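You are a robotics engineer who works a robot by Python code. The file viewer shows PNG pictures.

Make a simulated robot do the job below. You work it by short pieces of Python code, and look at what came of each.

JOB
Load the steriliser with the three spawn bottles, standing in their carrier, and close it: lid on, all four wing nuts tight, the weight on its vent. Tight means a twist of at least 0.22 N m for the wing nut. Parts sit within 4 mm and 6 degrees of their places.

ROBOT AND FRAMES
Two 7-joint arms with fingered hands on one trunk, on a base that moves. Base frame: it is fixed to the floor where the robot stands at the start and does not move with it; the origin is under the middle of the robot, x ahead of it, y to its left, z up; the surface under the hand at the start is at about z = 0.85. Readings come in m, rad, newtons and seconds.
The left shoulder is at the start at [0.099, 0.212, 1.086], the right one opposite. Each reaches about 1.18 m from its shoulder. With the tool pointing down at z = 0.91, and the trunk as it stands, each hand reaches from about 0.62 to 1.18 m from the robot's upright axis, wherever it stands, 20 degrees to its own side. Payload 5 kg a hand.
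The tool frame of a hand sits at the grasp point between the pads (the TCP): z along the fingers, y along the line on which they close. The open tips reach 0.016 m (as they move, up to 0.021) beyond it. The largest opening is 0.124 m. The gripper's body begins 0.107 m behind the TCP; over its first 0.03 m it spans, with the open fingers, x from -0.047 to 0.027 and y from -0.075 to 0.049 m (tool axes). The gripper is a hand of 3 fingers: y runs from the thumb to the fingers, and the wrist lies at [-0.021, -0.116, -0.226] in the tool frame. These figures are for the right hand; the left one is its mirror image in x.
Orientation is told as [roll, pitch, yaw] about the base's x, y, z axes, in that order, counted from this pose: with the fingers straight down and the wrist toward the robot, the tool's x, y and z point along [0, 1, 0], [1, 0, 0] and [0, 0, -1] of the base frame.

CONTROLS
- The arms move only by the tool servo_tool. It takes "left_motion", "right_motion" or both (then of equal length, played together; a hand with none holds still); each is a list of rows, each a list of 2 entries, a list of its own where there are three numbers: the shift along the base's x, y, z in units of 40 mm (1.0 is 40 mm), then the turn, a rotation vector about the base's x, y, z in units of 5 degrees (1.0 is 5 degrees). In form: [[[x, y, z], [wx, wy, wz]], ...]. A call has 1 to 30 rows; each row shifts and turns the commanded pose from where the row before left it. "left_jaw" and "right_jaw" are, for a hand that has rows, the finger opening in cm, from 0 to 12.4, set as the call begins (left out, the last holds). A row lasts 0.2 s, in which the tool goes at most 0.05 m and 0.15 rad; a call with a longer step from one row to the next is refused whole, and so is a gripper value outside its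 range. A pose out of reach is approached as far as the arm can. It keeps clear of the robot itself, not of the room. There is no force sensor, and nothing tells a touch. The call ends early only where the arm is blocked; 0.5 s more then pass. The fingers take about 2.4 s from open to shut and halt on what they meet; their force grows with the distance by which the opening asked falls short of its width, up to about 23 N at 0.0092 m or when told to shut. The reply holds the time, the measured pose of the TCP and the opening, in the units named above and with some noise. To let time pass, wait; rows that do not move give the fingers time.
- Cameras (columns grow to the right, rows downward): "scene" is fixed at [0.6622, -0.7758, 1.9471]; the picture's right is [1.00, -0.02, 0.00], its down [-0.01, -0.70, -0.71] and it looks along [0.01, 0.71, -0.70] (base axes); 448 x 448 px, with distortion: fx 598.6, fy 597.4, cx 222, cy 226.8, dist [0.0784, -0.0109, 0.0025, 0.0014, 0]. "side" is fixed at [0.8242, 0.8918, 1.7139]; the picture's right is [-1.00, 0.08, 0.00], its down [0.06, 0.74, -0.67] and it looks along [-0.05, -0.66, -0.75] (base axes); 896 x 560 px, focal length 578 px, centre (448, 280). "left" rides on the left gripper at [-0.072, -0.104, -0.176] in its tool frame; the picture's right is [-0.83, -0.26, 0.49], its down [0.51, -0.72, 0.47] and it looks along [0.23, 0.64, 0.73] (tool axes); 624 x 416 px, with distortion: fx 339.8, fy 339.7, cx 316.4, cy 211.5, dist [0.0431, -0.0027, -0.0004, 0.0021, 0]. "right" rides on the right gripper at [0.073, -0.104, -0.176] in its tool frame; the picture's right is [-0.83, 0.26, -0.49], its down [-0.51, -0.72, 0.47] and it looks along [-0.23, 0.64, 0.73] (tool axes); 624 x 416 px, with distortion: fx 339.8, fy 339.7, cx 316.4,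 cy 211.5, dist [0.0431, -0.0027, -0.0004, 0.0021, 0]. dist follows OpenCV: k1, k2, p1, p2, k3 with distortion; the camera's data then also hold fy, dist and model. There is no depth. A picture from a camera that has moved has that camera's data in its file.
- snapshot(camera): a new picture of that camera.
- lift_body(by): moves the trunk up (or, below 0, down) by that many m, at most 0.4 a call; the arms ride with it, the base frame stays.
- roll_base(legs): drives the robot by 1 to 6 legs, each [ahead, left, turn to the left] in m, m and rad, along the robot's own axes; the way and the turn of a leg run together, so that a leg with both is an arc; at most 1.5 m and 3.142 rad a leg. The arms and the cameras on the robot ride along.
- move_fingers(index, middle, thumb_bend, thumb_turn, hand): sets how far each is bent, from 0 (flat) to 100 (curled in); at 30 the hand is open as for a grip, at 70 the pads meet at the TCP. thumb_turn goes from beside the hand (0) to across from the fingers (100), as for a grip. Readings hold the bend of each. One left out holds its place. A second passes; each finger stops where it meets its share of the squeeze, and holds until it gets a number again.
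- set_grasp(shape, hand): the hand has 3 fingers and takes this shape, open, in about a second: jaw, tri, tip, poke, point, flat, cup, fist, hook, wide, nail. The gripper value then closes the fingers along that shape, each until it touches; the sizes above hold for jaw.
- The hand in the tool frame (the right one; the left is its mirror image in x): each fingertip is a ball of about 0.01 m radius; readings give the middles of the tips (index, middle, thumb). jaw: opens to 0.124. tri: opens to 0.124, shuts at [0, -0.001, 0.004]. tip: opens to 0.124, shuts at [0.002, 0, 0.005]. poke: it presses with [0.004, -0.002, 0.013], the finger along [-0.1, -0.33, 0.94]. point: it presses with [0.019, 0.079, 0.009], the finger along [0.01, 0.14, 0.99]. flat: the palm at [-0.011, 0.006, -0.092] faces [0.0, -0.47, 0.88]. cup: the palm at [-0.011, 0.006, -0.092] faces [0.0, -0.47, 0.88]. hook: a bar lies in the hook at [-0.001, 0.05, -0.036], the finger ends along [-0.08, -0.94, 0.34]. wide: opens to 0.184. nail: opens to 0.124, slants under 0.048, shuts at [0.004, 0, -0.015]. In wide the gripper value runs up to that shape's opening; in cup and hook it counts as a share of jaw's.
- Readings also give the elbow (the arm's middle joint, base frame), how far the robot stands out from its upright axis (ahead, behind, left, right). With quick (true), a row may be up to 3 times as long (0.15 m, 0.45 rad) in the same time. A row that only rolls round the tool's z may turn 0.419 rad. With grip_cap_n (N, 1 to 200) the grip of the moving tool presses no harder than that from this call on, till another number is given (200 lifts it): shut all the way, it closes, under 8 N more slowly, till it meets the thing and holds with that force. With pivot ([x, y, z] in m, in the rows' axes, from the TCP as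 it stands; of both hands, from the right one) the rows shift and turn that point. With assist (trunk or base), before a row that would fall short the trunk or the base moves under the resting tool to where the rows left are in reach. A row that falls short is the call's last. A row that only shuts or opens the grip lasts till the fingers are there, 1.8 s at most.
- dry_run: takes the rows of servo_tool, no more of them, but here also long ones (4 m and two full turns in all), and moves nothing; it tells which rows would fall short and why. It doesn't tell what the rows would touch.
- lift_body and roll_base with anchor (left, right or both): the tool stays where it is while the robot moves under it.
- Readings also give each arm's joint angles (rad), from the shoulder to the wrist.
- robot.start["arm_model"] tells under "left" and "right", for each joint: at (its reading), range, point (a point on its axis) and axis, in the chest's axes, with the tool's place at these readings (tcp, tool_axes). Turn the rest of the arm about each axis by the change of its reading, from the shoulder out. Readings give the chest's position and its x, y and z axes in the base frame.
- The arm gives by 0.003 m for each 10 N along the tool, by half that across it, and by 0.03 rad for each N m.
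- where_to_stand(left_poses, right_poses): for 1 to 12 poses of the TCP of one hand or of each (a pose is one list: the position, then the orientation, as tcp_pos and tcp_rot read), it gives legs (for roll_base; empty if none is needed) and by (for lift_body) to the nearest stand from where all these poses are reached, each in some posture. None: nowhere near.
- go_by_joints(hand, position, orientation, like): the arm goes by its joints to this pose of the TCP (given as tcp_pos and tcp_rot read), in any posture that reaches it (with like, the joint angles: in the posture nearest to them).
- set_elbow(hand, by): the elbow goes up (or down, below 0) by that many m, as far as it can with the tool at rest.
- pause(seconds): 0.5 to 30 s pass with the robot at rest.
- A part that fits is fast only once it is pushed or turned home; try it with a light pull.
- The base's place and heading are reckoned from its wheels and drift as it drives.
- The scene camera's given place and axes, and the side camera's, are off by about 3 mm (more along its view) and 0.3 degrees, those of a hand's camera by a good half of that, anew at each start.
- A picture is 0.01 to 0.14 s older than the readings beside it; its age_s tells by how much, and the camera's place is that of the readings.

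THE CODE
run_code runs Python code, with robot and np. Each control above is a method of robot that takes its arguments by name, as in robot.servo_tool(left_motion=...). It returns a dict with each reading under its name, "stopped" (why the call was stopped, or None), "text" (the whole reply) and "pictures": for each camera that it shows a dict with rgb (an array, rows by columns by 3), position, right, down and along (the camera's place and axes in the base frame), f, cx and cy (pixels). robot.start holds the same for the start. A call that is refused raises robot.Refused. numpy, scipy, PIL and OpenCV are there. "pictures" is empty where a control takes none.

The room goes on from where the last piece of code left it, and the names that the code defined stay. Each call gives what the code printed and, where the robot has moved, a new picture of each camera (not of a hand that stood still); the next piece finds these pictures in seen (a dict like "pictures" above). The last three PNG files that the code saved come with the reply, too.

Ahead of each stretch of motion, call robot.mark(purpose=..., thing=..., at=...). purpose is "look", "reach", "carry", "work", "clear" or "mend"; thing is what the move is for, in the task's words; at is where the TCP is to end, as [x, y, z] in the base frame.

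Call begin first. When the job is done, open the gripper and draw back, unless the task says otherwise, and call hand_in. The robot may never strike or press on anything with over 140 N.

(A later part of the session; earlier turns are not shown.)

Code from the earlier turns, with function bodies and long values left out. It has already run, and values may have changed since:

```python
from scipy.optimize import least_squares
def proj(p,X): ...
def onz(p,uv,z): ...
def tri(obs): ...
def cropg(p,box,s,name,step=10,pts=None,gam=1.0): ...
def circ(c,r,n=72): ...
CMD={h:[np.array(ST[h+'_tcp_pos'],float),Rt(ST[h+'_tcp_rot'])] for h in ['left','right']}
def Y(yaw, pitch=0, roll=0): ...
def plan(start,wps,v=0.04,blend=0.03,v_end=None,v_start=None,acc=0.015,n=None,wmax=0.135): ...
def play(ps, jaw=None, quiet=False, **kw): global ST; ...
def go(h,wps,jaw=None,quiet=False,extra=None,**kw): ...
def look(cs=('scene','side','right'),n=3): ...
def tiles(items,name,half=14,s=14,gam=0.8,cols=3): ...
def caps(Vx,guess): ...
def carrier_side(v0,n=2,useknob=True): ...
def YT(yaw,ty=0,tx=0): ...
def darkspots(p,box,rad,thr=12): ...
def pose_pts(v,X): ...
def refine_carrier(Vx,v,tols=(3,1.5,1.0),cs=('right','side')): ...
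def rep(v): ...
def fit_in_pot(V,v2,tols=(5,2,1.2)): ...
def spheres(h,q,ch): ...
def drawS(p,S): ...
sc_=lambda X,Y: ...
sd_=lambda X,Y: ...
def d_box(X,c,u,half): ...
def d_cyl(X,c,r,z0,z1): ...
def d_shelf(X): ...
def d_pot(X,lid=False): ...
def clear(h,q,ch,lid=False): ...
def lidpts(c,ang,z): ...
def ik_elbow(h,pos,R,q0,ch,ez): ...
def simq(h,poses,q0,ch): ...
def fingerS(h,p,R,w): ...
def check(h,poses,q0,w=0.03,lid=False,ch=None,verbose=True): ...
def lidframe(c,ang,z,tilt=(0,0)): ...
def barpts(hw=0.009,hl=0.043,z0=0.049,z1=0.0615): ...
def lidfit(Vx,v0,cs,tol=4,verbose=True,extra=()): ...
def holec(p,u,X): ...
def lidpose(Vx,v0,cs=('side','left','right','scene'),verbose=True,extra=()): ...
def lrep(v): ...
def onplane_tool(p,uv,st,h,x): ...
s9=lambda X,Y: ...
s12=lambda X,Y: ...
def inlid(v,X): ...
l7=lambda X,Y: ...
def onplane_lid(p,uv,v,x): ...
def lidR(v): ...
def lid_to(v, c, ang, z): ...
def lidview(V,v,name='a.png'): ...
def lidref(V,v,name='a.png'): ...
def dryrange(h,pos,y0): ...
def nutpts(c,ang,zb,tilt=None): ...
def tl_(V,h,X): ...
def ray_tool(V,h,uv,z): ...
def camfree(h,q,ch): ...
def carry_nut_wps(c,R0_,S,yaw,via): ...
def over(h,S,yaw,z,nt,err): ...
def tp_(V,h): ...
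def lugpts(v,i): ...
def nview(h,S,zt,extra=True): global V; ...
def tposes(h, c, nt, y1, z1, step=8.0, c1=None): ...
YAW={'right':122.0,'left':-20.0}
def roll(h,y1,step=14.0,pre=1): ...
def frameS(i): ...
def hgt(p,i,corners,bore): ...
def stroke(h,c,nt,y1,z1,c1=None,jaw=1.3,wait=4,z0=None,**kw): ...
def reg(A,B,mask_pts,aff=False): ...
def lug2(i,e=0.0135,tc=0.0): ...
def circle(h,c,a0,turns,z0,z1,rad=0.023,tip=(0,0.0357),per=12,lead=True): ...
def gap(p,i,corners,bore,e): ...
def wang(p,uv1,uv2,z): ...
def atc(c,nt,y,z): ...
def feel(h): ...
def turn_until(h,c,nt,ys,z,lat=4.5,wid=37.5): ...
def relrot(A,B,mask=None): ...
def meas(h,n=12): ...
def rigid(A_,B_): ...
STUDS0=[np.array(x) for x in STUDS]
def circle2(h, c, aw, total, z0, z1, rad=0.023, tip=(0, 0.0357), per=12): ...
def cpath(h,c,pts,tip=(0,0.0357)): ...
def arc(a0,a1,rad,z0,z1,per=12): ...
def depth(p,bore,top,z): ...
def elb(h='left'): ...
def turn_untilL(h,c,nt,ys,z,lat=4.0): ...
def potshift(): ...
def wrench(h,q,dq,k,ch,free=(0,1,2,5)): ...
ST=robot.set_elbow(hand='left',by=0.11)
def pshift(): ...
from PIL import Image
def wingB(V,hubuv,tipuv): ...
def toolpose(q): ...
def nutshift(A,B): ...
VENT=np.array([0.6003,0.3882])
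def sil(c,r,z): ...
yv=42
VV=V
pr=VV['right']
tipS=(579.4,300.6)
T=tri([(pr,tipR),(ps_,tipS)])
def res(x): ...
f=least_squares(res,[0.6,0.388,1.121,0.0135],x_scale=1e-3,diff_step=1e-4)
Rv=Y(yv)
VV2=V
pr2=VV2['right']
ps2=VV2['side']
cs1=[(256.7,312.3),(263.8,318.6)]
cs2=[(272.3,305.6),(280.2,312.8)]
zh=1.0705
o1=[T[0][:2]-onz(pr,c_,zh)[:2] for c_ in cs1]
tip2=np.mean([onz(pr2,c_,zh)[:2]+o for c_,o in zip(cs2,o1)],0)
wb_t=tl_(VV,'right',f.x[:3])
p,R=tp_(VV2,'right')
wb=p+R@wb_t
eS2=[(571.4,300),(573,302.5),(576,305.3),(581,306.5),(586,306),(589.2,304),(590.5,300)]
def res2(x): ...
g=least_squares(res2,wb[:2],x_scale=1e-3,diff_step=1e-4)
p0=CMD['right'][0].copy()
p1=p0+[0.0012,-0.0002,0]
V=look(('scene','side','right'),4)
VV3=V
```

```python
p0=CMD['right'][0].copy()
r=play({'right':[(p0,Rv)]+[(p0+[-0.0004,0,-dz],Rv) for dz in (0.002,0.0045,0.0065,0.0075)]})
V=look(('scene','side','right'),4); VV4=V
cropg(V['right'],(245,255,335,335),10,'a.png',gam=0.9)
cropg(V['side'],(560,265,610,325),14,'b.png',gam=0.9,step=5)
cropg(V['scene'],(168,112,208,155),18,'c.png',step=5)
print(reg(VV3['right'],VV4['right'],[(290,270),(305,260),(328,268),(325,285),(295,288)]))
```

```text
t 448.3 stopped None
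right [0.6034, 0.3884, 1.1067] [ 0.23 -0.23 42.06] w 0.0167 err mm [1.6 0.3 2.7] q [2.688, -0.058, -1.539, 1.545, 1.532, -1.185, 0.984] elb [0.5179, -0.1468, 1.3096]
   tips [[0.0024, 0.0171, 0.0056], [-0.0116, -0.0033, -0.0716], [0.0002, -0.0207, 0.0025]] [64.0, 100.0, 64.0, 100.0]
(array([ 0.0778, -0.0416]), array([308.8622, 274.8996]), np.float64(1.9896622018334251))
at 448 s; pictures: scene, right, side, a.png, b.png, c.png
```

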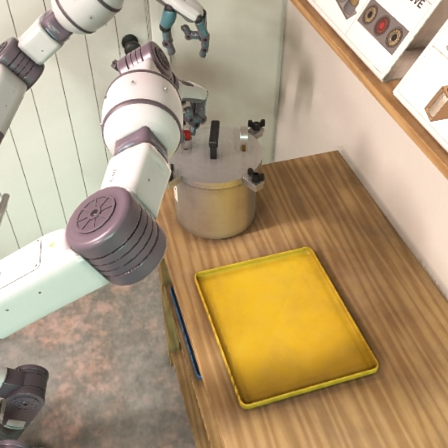

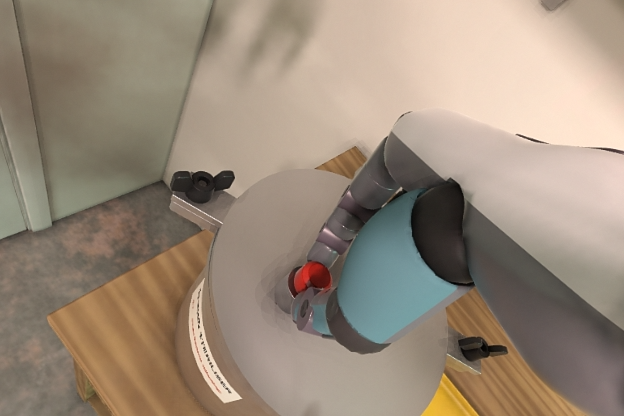

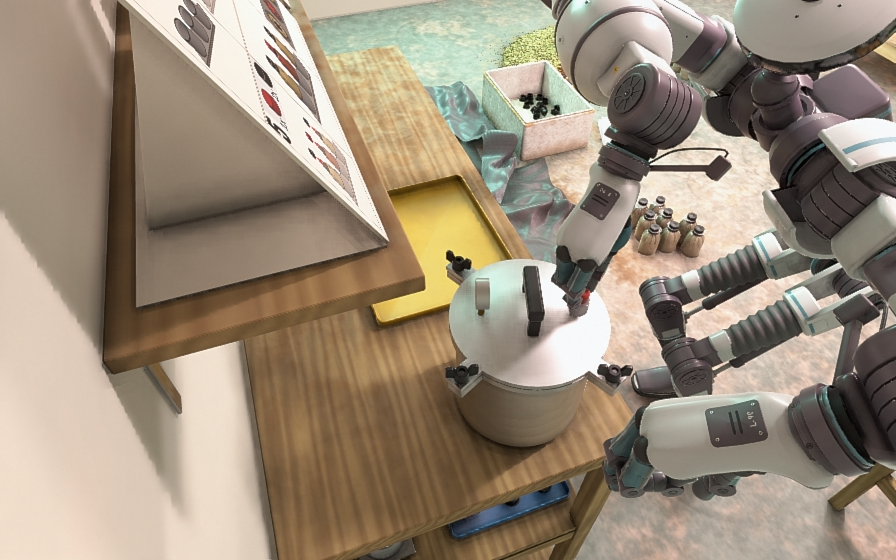

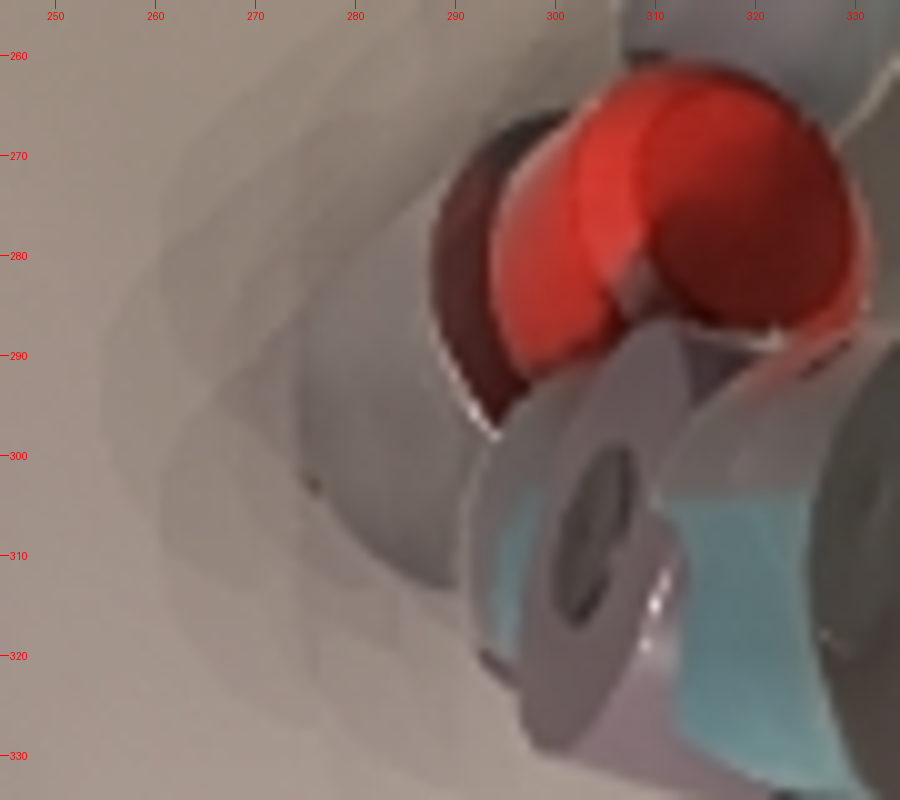

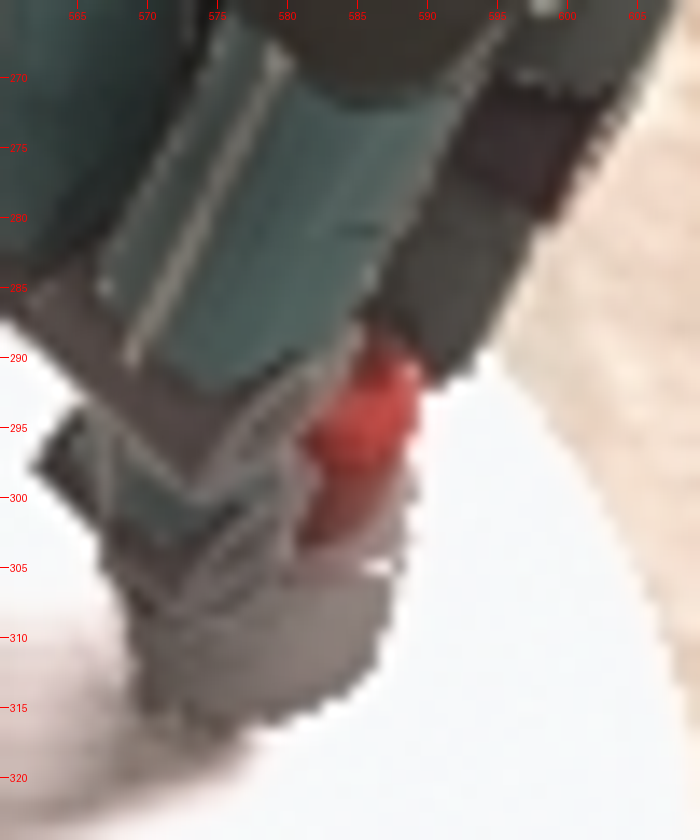

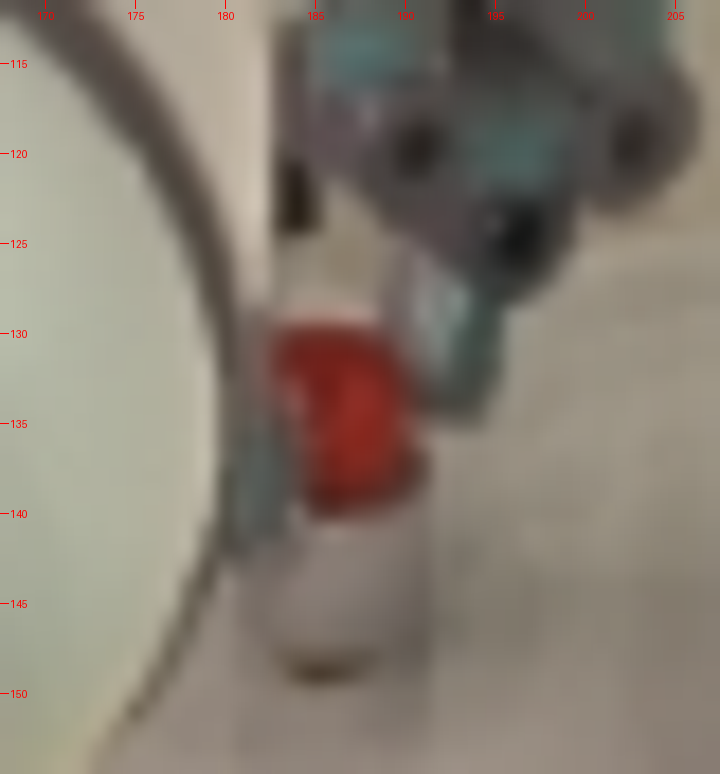

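```python
robot.mark(purpose='clear',thing='weight',at=[0.62,-0.05,1.16])
p0=CMD['right'][0].copy()
r=play({'right':[(p0,Rv)]+[(p0+[0,0,-0.001],Rv)]*4},{'right':3.8})
V=look(('scene','side','right'),4); VV5=V
cropg(V['right'],(245,245,345,335),9,'a.png',gam=0.9)
cropg(V['side'],(555,265,610,325),14,'b.png',gam=0.9,step=5)
```

```text
t 450.3 stopped None
right [0.6045, 0.3882, 1.1065] [ 0.17 -0.29 42.06] w 0.0364 err mm [2.7 0.1 3.5] q [2.688, -0.058, -1.539, 1.548, 1.531, -1.185, 0.986] elb [0.5171, -0.1457, 1.3082]
   tips [[0.0014, 0.03, 0.0054], [-0.0122, -0.004, -0.0575], [-0.0007, -0.03, 0.0044]] [57.0, 93.0, 58.0, 100.0]
at 450 s; pictures: scene, right, side, a.png, b.png
```

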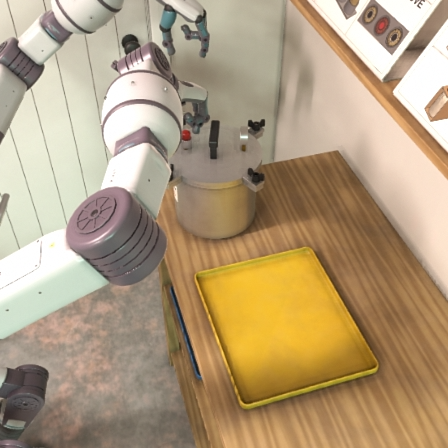

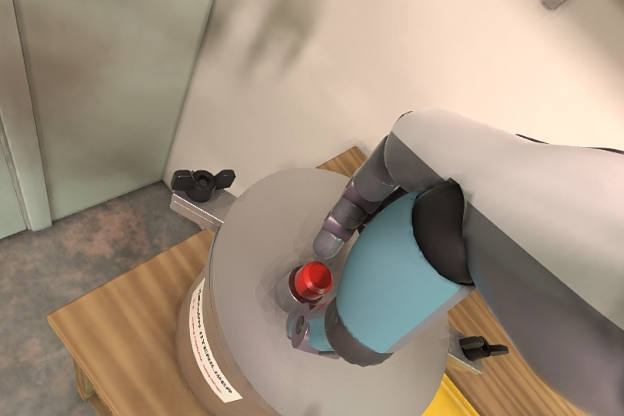

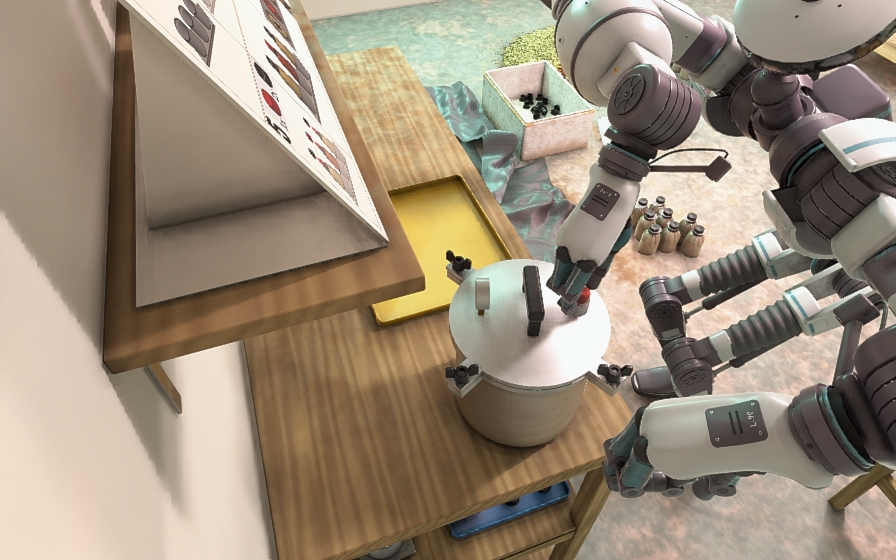

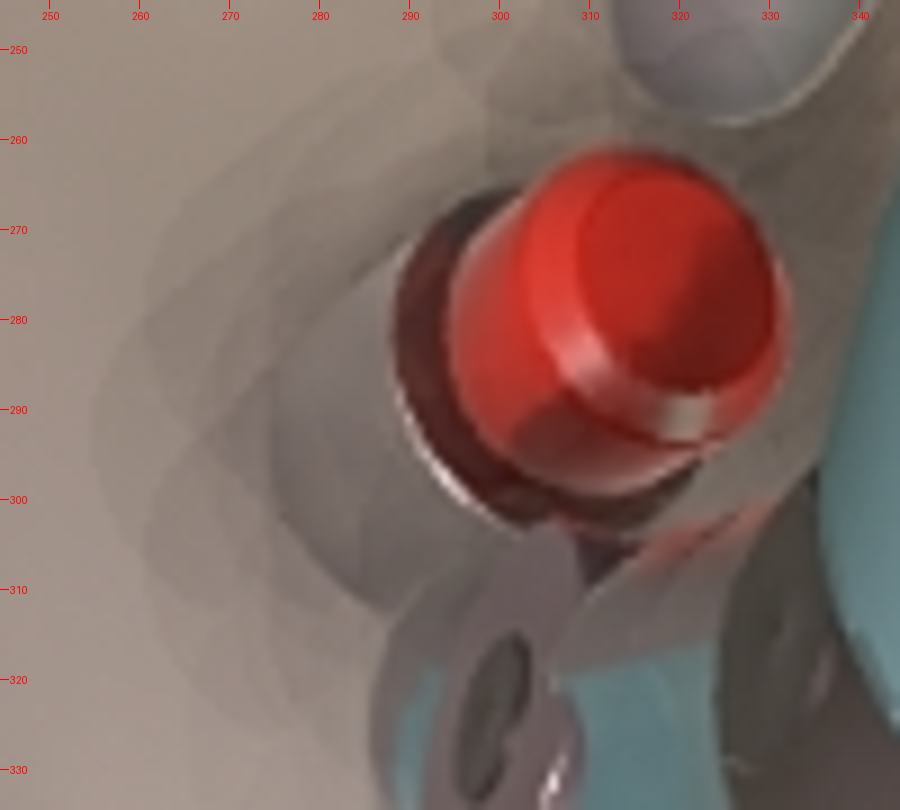

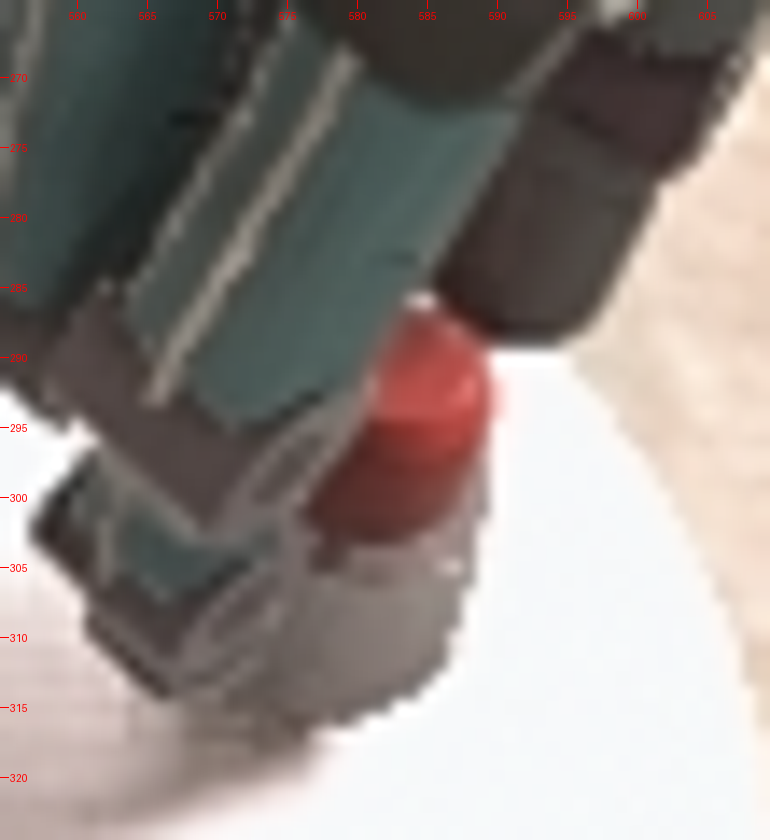

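```python
robot.mark(purpose='clear',thing='weight',at=[0.62,-0.12,1.17])
p0=CMD['right'][0].copy()
ps=plan(CMD['right'],[(np.r_[p0[:2],1.19],Rv),(np.array([0.60,0.20,1.20]),Y(30)),(np.array([0.62,-0.12,1.17]),Y(10))],blend=0.04)
check('right',ps[3:],np.array(ST['right_joint angles']),w=0.04,lid=True)
print([np.round(p,3).tolist() for p,_ in ps[:6]])
r=play({'right':ps}); YAW['right']=10
VE=look(('scene','side'),8)
cropg(VE['side'],(425,235,655,420),5,'a.png',step=20)
cropg(VE['scene'],(150,105,280,245),7,'b.png',step=20)
```

```text
ok True pot (np.float64(0.053), 'finger0') shelf (np.float64(0.229), 'finger0') end q [ 2.83  0.9  -1.55  2.11  1.61 -1.49  1.07] elbow [ 0.3629 -0.5625  1.2786] rows 15
[[0.602, 0.388, 1.103], [0.602, 0.388, 1.116], [0.602, 0.388, 1.142], [0.602, 0.38, 1.178], [0.601, 0.345, 1.192], [0.601, 0.307, 1.194]]
t 454.4 stopped None
right [0.6207, -0.1202, 1.1721] [ 0.34 -0.11 10.03] w 0.0364 err mm [ 0.7 -0.2  2.1] q [2.601, 0.876, -1.276, 2.108, 1.532, -1.639, 1.07] elb [0.403, -0.5577, 1.2266]
   tips [[0.0014, 0.03, 0.0054], [-0.0122, -0.004, -0.0575], [-0.0007, -0.03, 0.0044]] [57.0, 93.0, 58.0, 100.0]
at 454 s; pictures: scene, right, side, a.png, b.png
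```

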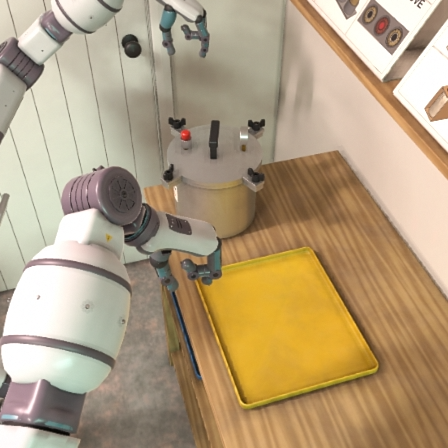

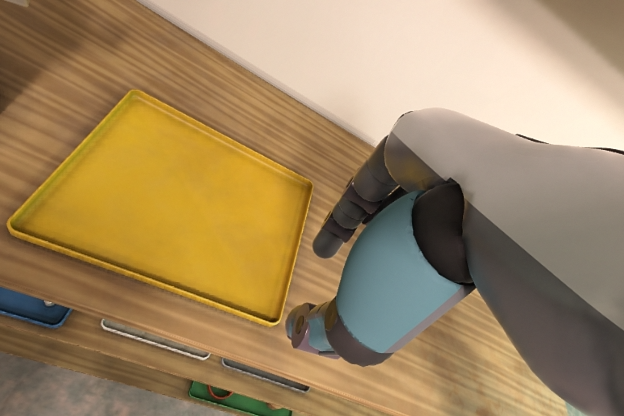

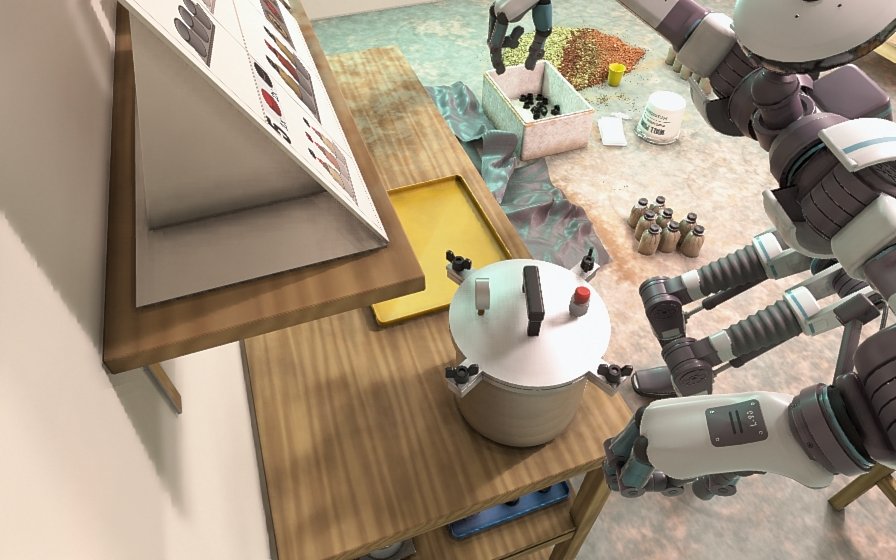

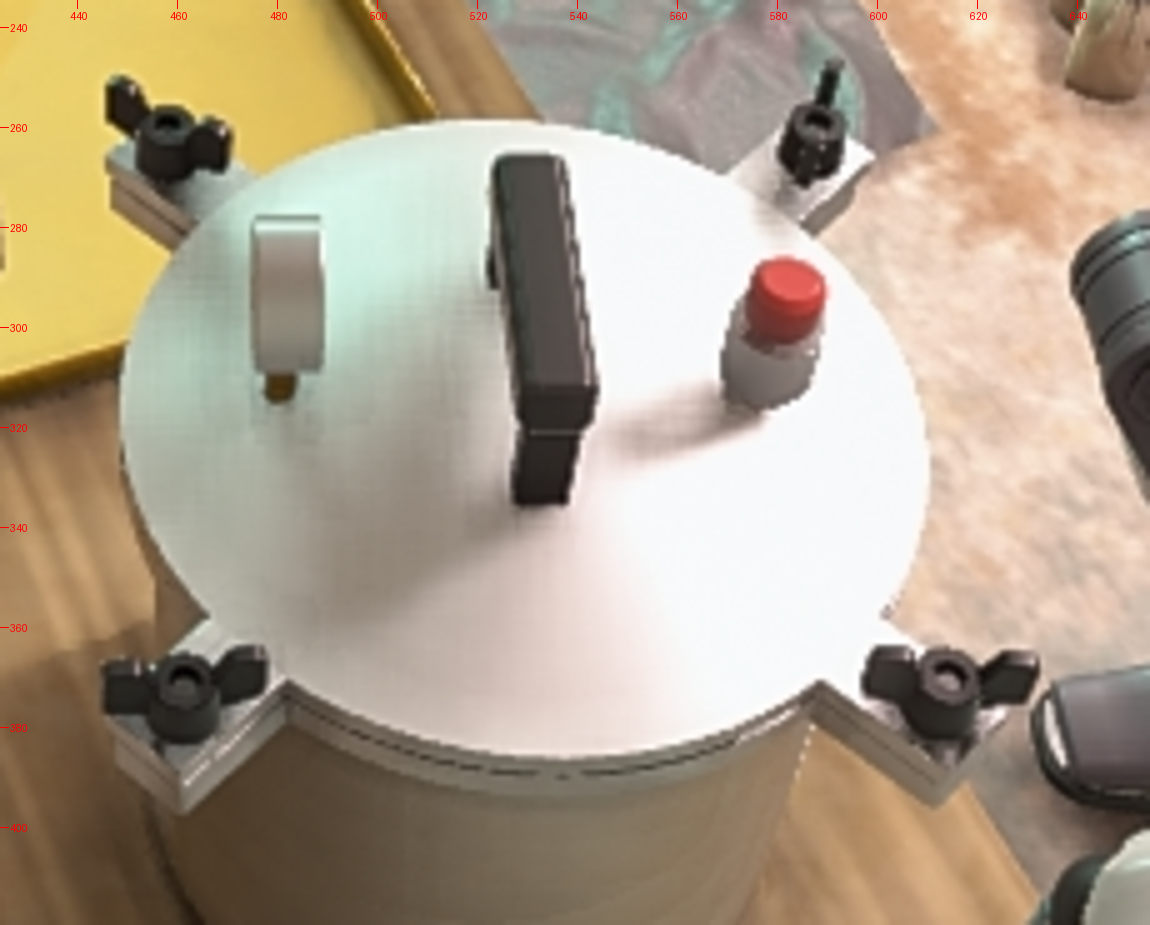

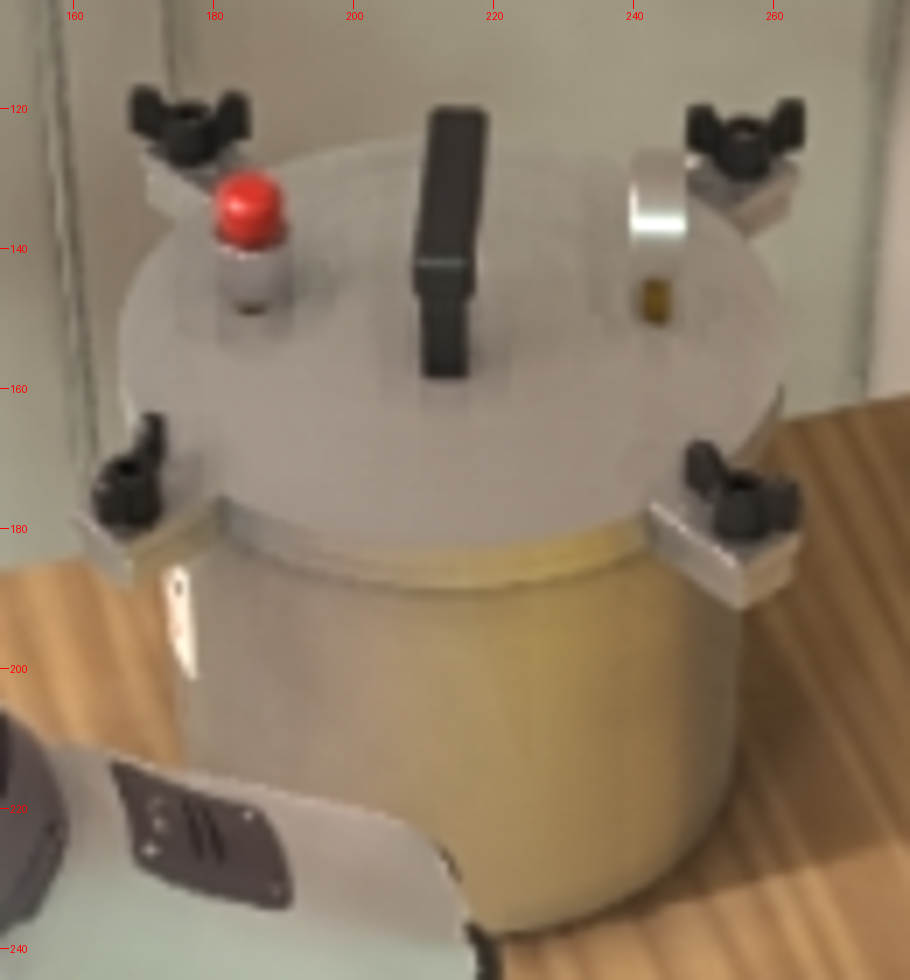

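```python
s,c_=VE['side'],VE['scene']
top=tri([(s,(582.0,291.0)),(c_,(185.0,132.3))]); print('cap top',top,'vent',VENT)
# overlay of an upright weight on the vent
ov=lambda p: np.vstack([proj(p,circ(np.r_[VENT,1.0705],0.0133)),proj(p,circ(np.r_[VENT,1.0895],0.0133)),proj(p,circ(np.r_[VENT,1.108],0.0085))])
tiles([(s,(579,301),ov(s)),(c_,(185,139),ov(c_))],'a.png',half=18,s=15,cols=2,gam=0.9)
hubs={'A':((458.3,258.5),(255.5,173.3)),'B':((461,371),(255.7,122.8)),'C':((614,370),(176.5,120.6)),'D':((588,258.8),(167.7,171.2))}
H={k:tri([(s,a),(c_,b)]) for k,(a,b) in hubs.items()}; print(H)
P=np.array([H[k][0][:2] for k in 'ABCD']); Q=np.array([STUDS0[k][:2] for k in 'ABCD']) if isinstance(STUDS0,dict) else np.array(STUDS0)[:,:2]
a=P-P.mean(0); b=Q-Q.mean(0); print('pot shift mm',(P.mean(0)-Q.mean(0))*1e3,'turn',np.degrees(np.arctan2((b[:,0]*a[:,1]-b[:,1]*a[:,0]).sum(),(a*b).sum())))
s0=robot.start['pictures']
im=Image.new('RGB',(896+448,1120))
im.paste(Image.fromarray(s0['side']['rgb'].astype(np.uint8)),(0,0)); im.paste(Image.fromarray(s['rgb'].astype(np.uint8)),(0,560))
im.paste(Image.fromarray(s0['scene']['rgb'].astype(np.uint8)),(896,0)); im.paste(Image.fromarray(c_['rgb'].astype(np.uint8)),(896,560)); im.save('b.png')
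```

```text
cap top (array([0.6001, 0.3878, 1.1076]), array([-0.,  0., -0., -0.])) vent [0.6003 0.3882]
{'A': (array([0.7611, 0.2783, 1.0703]), array([-0.1, -0. , -0.1, -0. ])), 'B': (array([0.7748, 0.479 , 1.0677]), array([0.1, 0. , 0.2, 0. ])), 'C': (array([0.5747, 0.4924, 1.0682]), array([-0.,  0., -0., -0.])), 'D': (array([0.5613, 0.2919, 1.0688]), array([ 0.1, -0. ,  0.2,  0. ]))}
pot shift mm [-3.0117 -5.5956] turn -17.39612306523802
at 454 s; pictures: a.png, b.png
```

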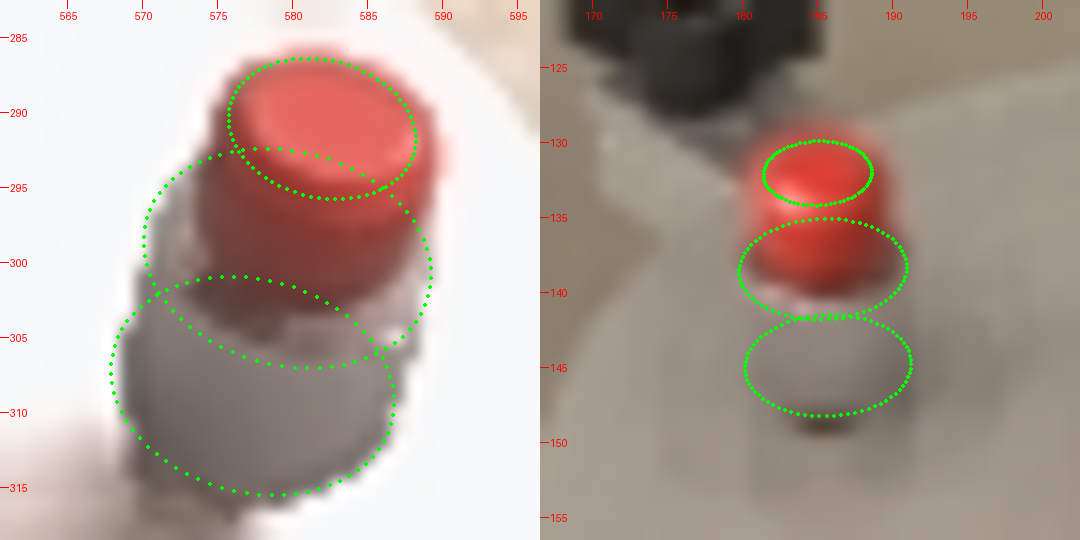

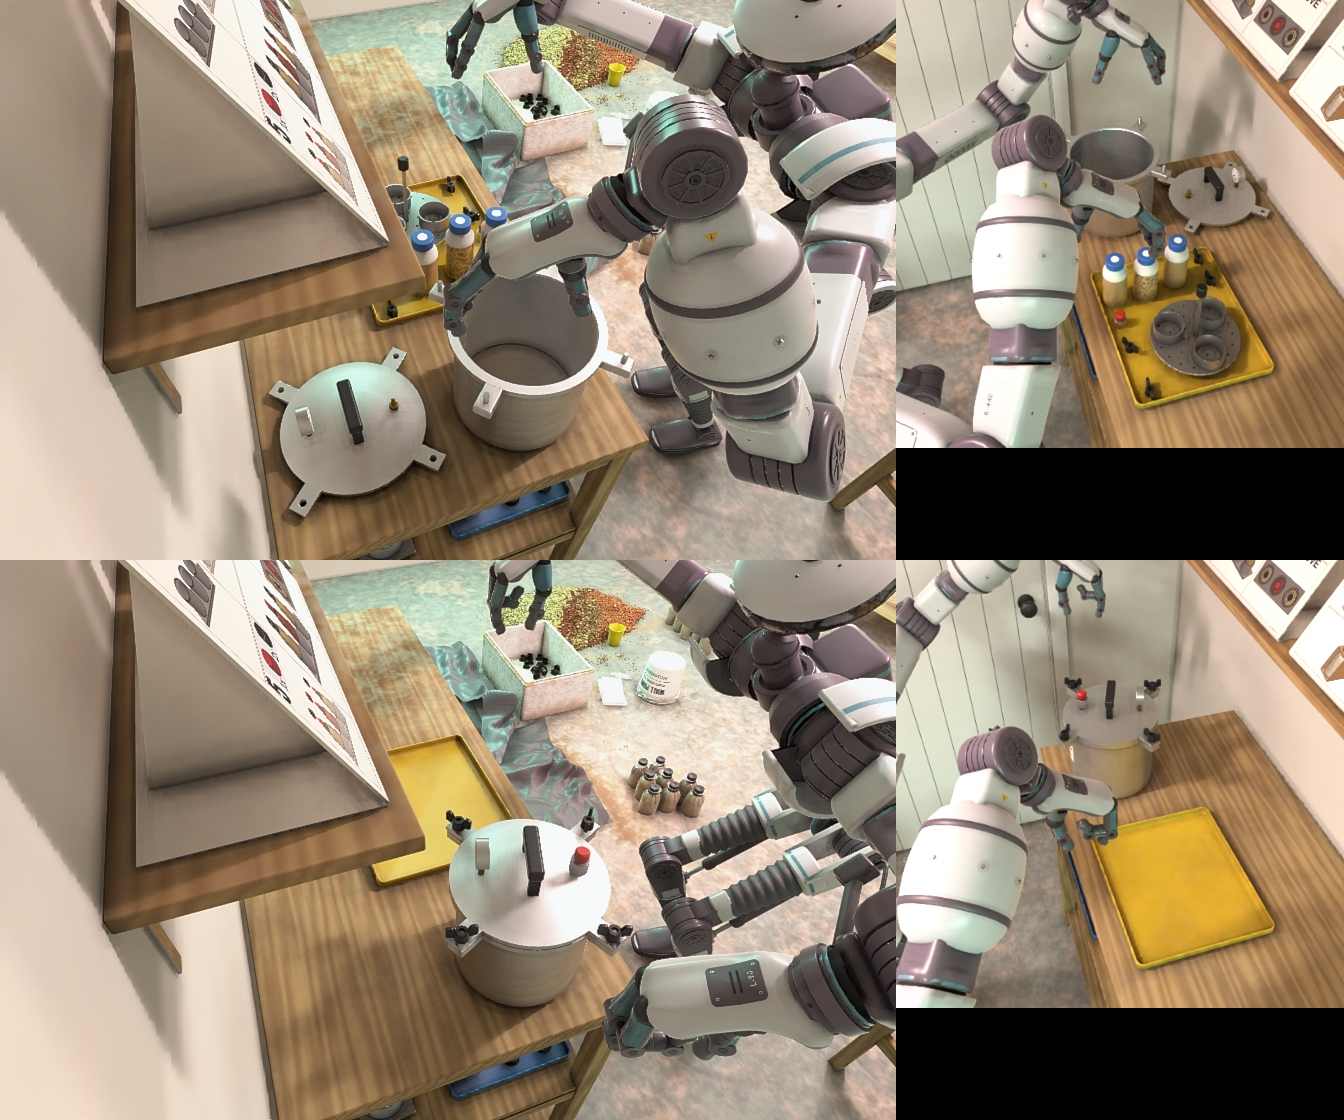

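```python
VE=look(('scene','side'),16); s,c_=VE['side'],VE['scene']
print(tiles([(s,(458,264)),(s,(461,377)),(s,(614,377)),(s,(588,263))],'a.png',half=20,s=14,cols=2,gam=0.6))
print(tiles([(c_,(254,179)),(c_,(256,127)),(c_,(177,125)),(c_,(169,176))],'b.png',half=14,s=20,cols=2,gam=0.6))
```

```text
[(438, 244, 478, 284), (441, 357, 481, 397), (594, 357, 634, 397), (568, 243, 608, 283)]
[(240, 165, 268, 193), (242, 113, 270, 141), (163, 111, 191, 139), (155, 162, 183, 190)]
at 454 s; pictures: a.png, b.png
```

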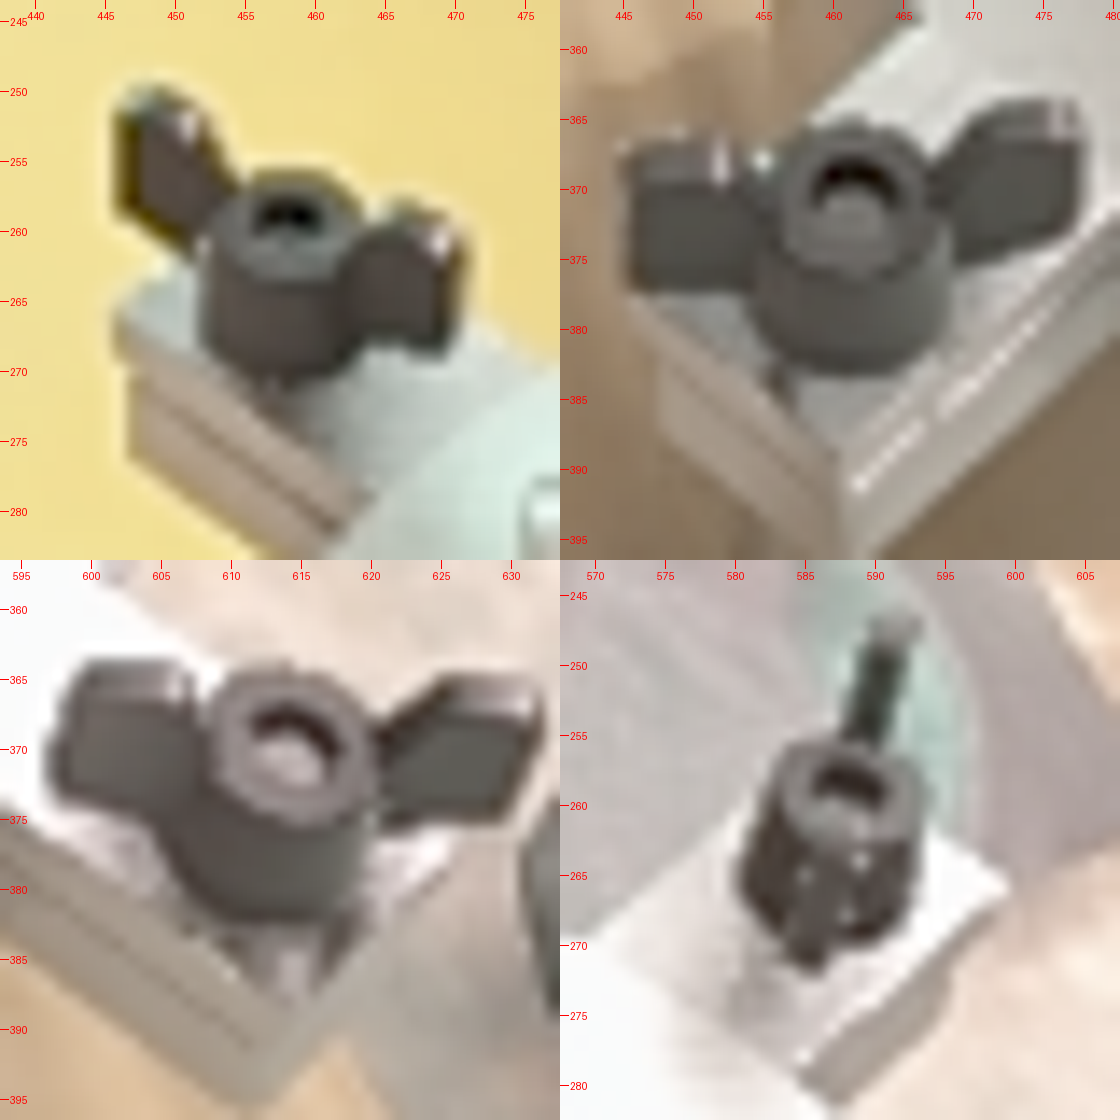

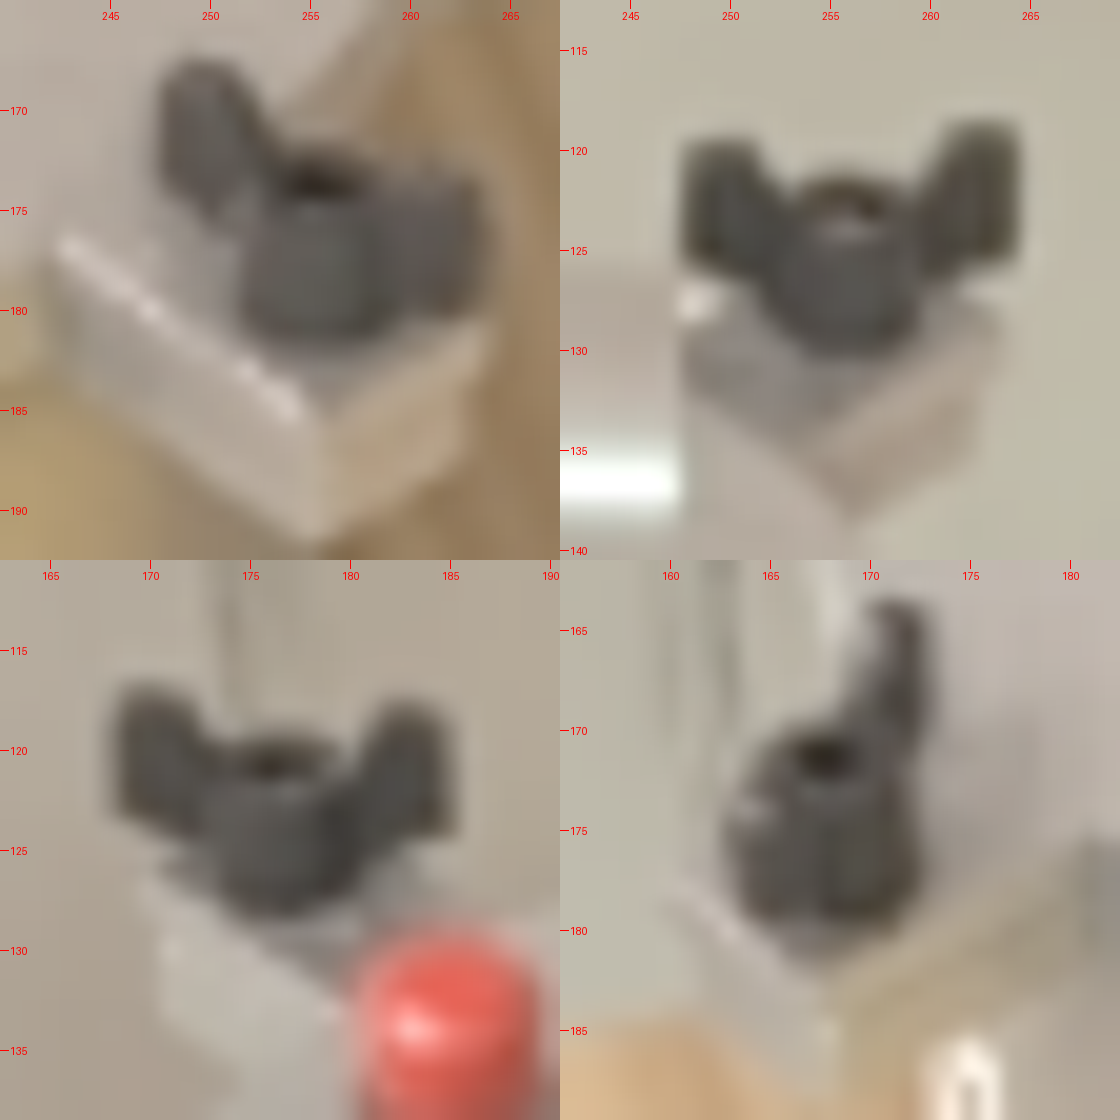

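```python
hubs={'A':((457.8,259.5),(255.5,174.0)),'B':((461.5,370.8),(255.9,122.9)),'C':((614.4,370),(176.4,121.0)),'D':((588.2,259.3),(167.8,171.6))}
for k,(a,b) in hubs.items(): print(k,tri([(s,a),(c_,b)]))
print(ST['left_gripper_width'],ST['right_gripper_width'],ST['left_tcp_pos'],ST['right_tcp_pos'])
```

```text
A (array([0.7616, 0.2783, 1.0682]), array([0. , 0. , 0.1, 0. ]))
B (array([0.7743, 0.4787, 1.0677]), array([-0.1, -0. , -0.1, -0. ]))
C (array([0.574 , 0.492 , 1.0675]), array([-0.1,  0. , -0.2, -0.1]))
D (array([0.5611, 0.292 , 1.0677]), array([-0.,  0., -0., -0.]))
0.0624 0.0364 [0.6004, 0.6795, 1.1605] [0.6207, -0.1202, 1.1721]
at 454 s; pictures: none, as the robot has not moved
```

Request:
hand_in()

```text
Handed in.
```

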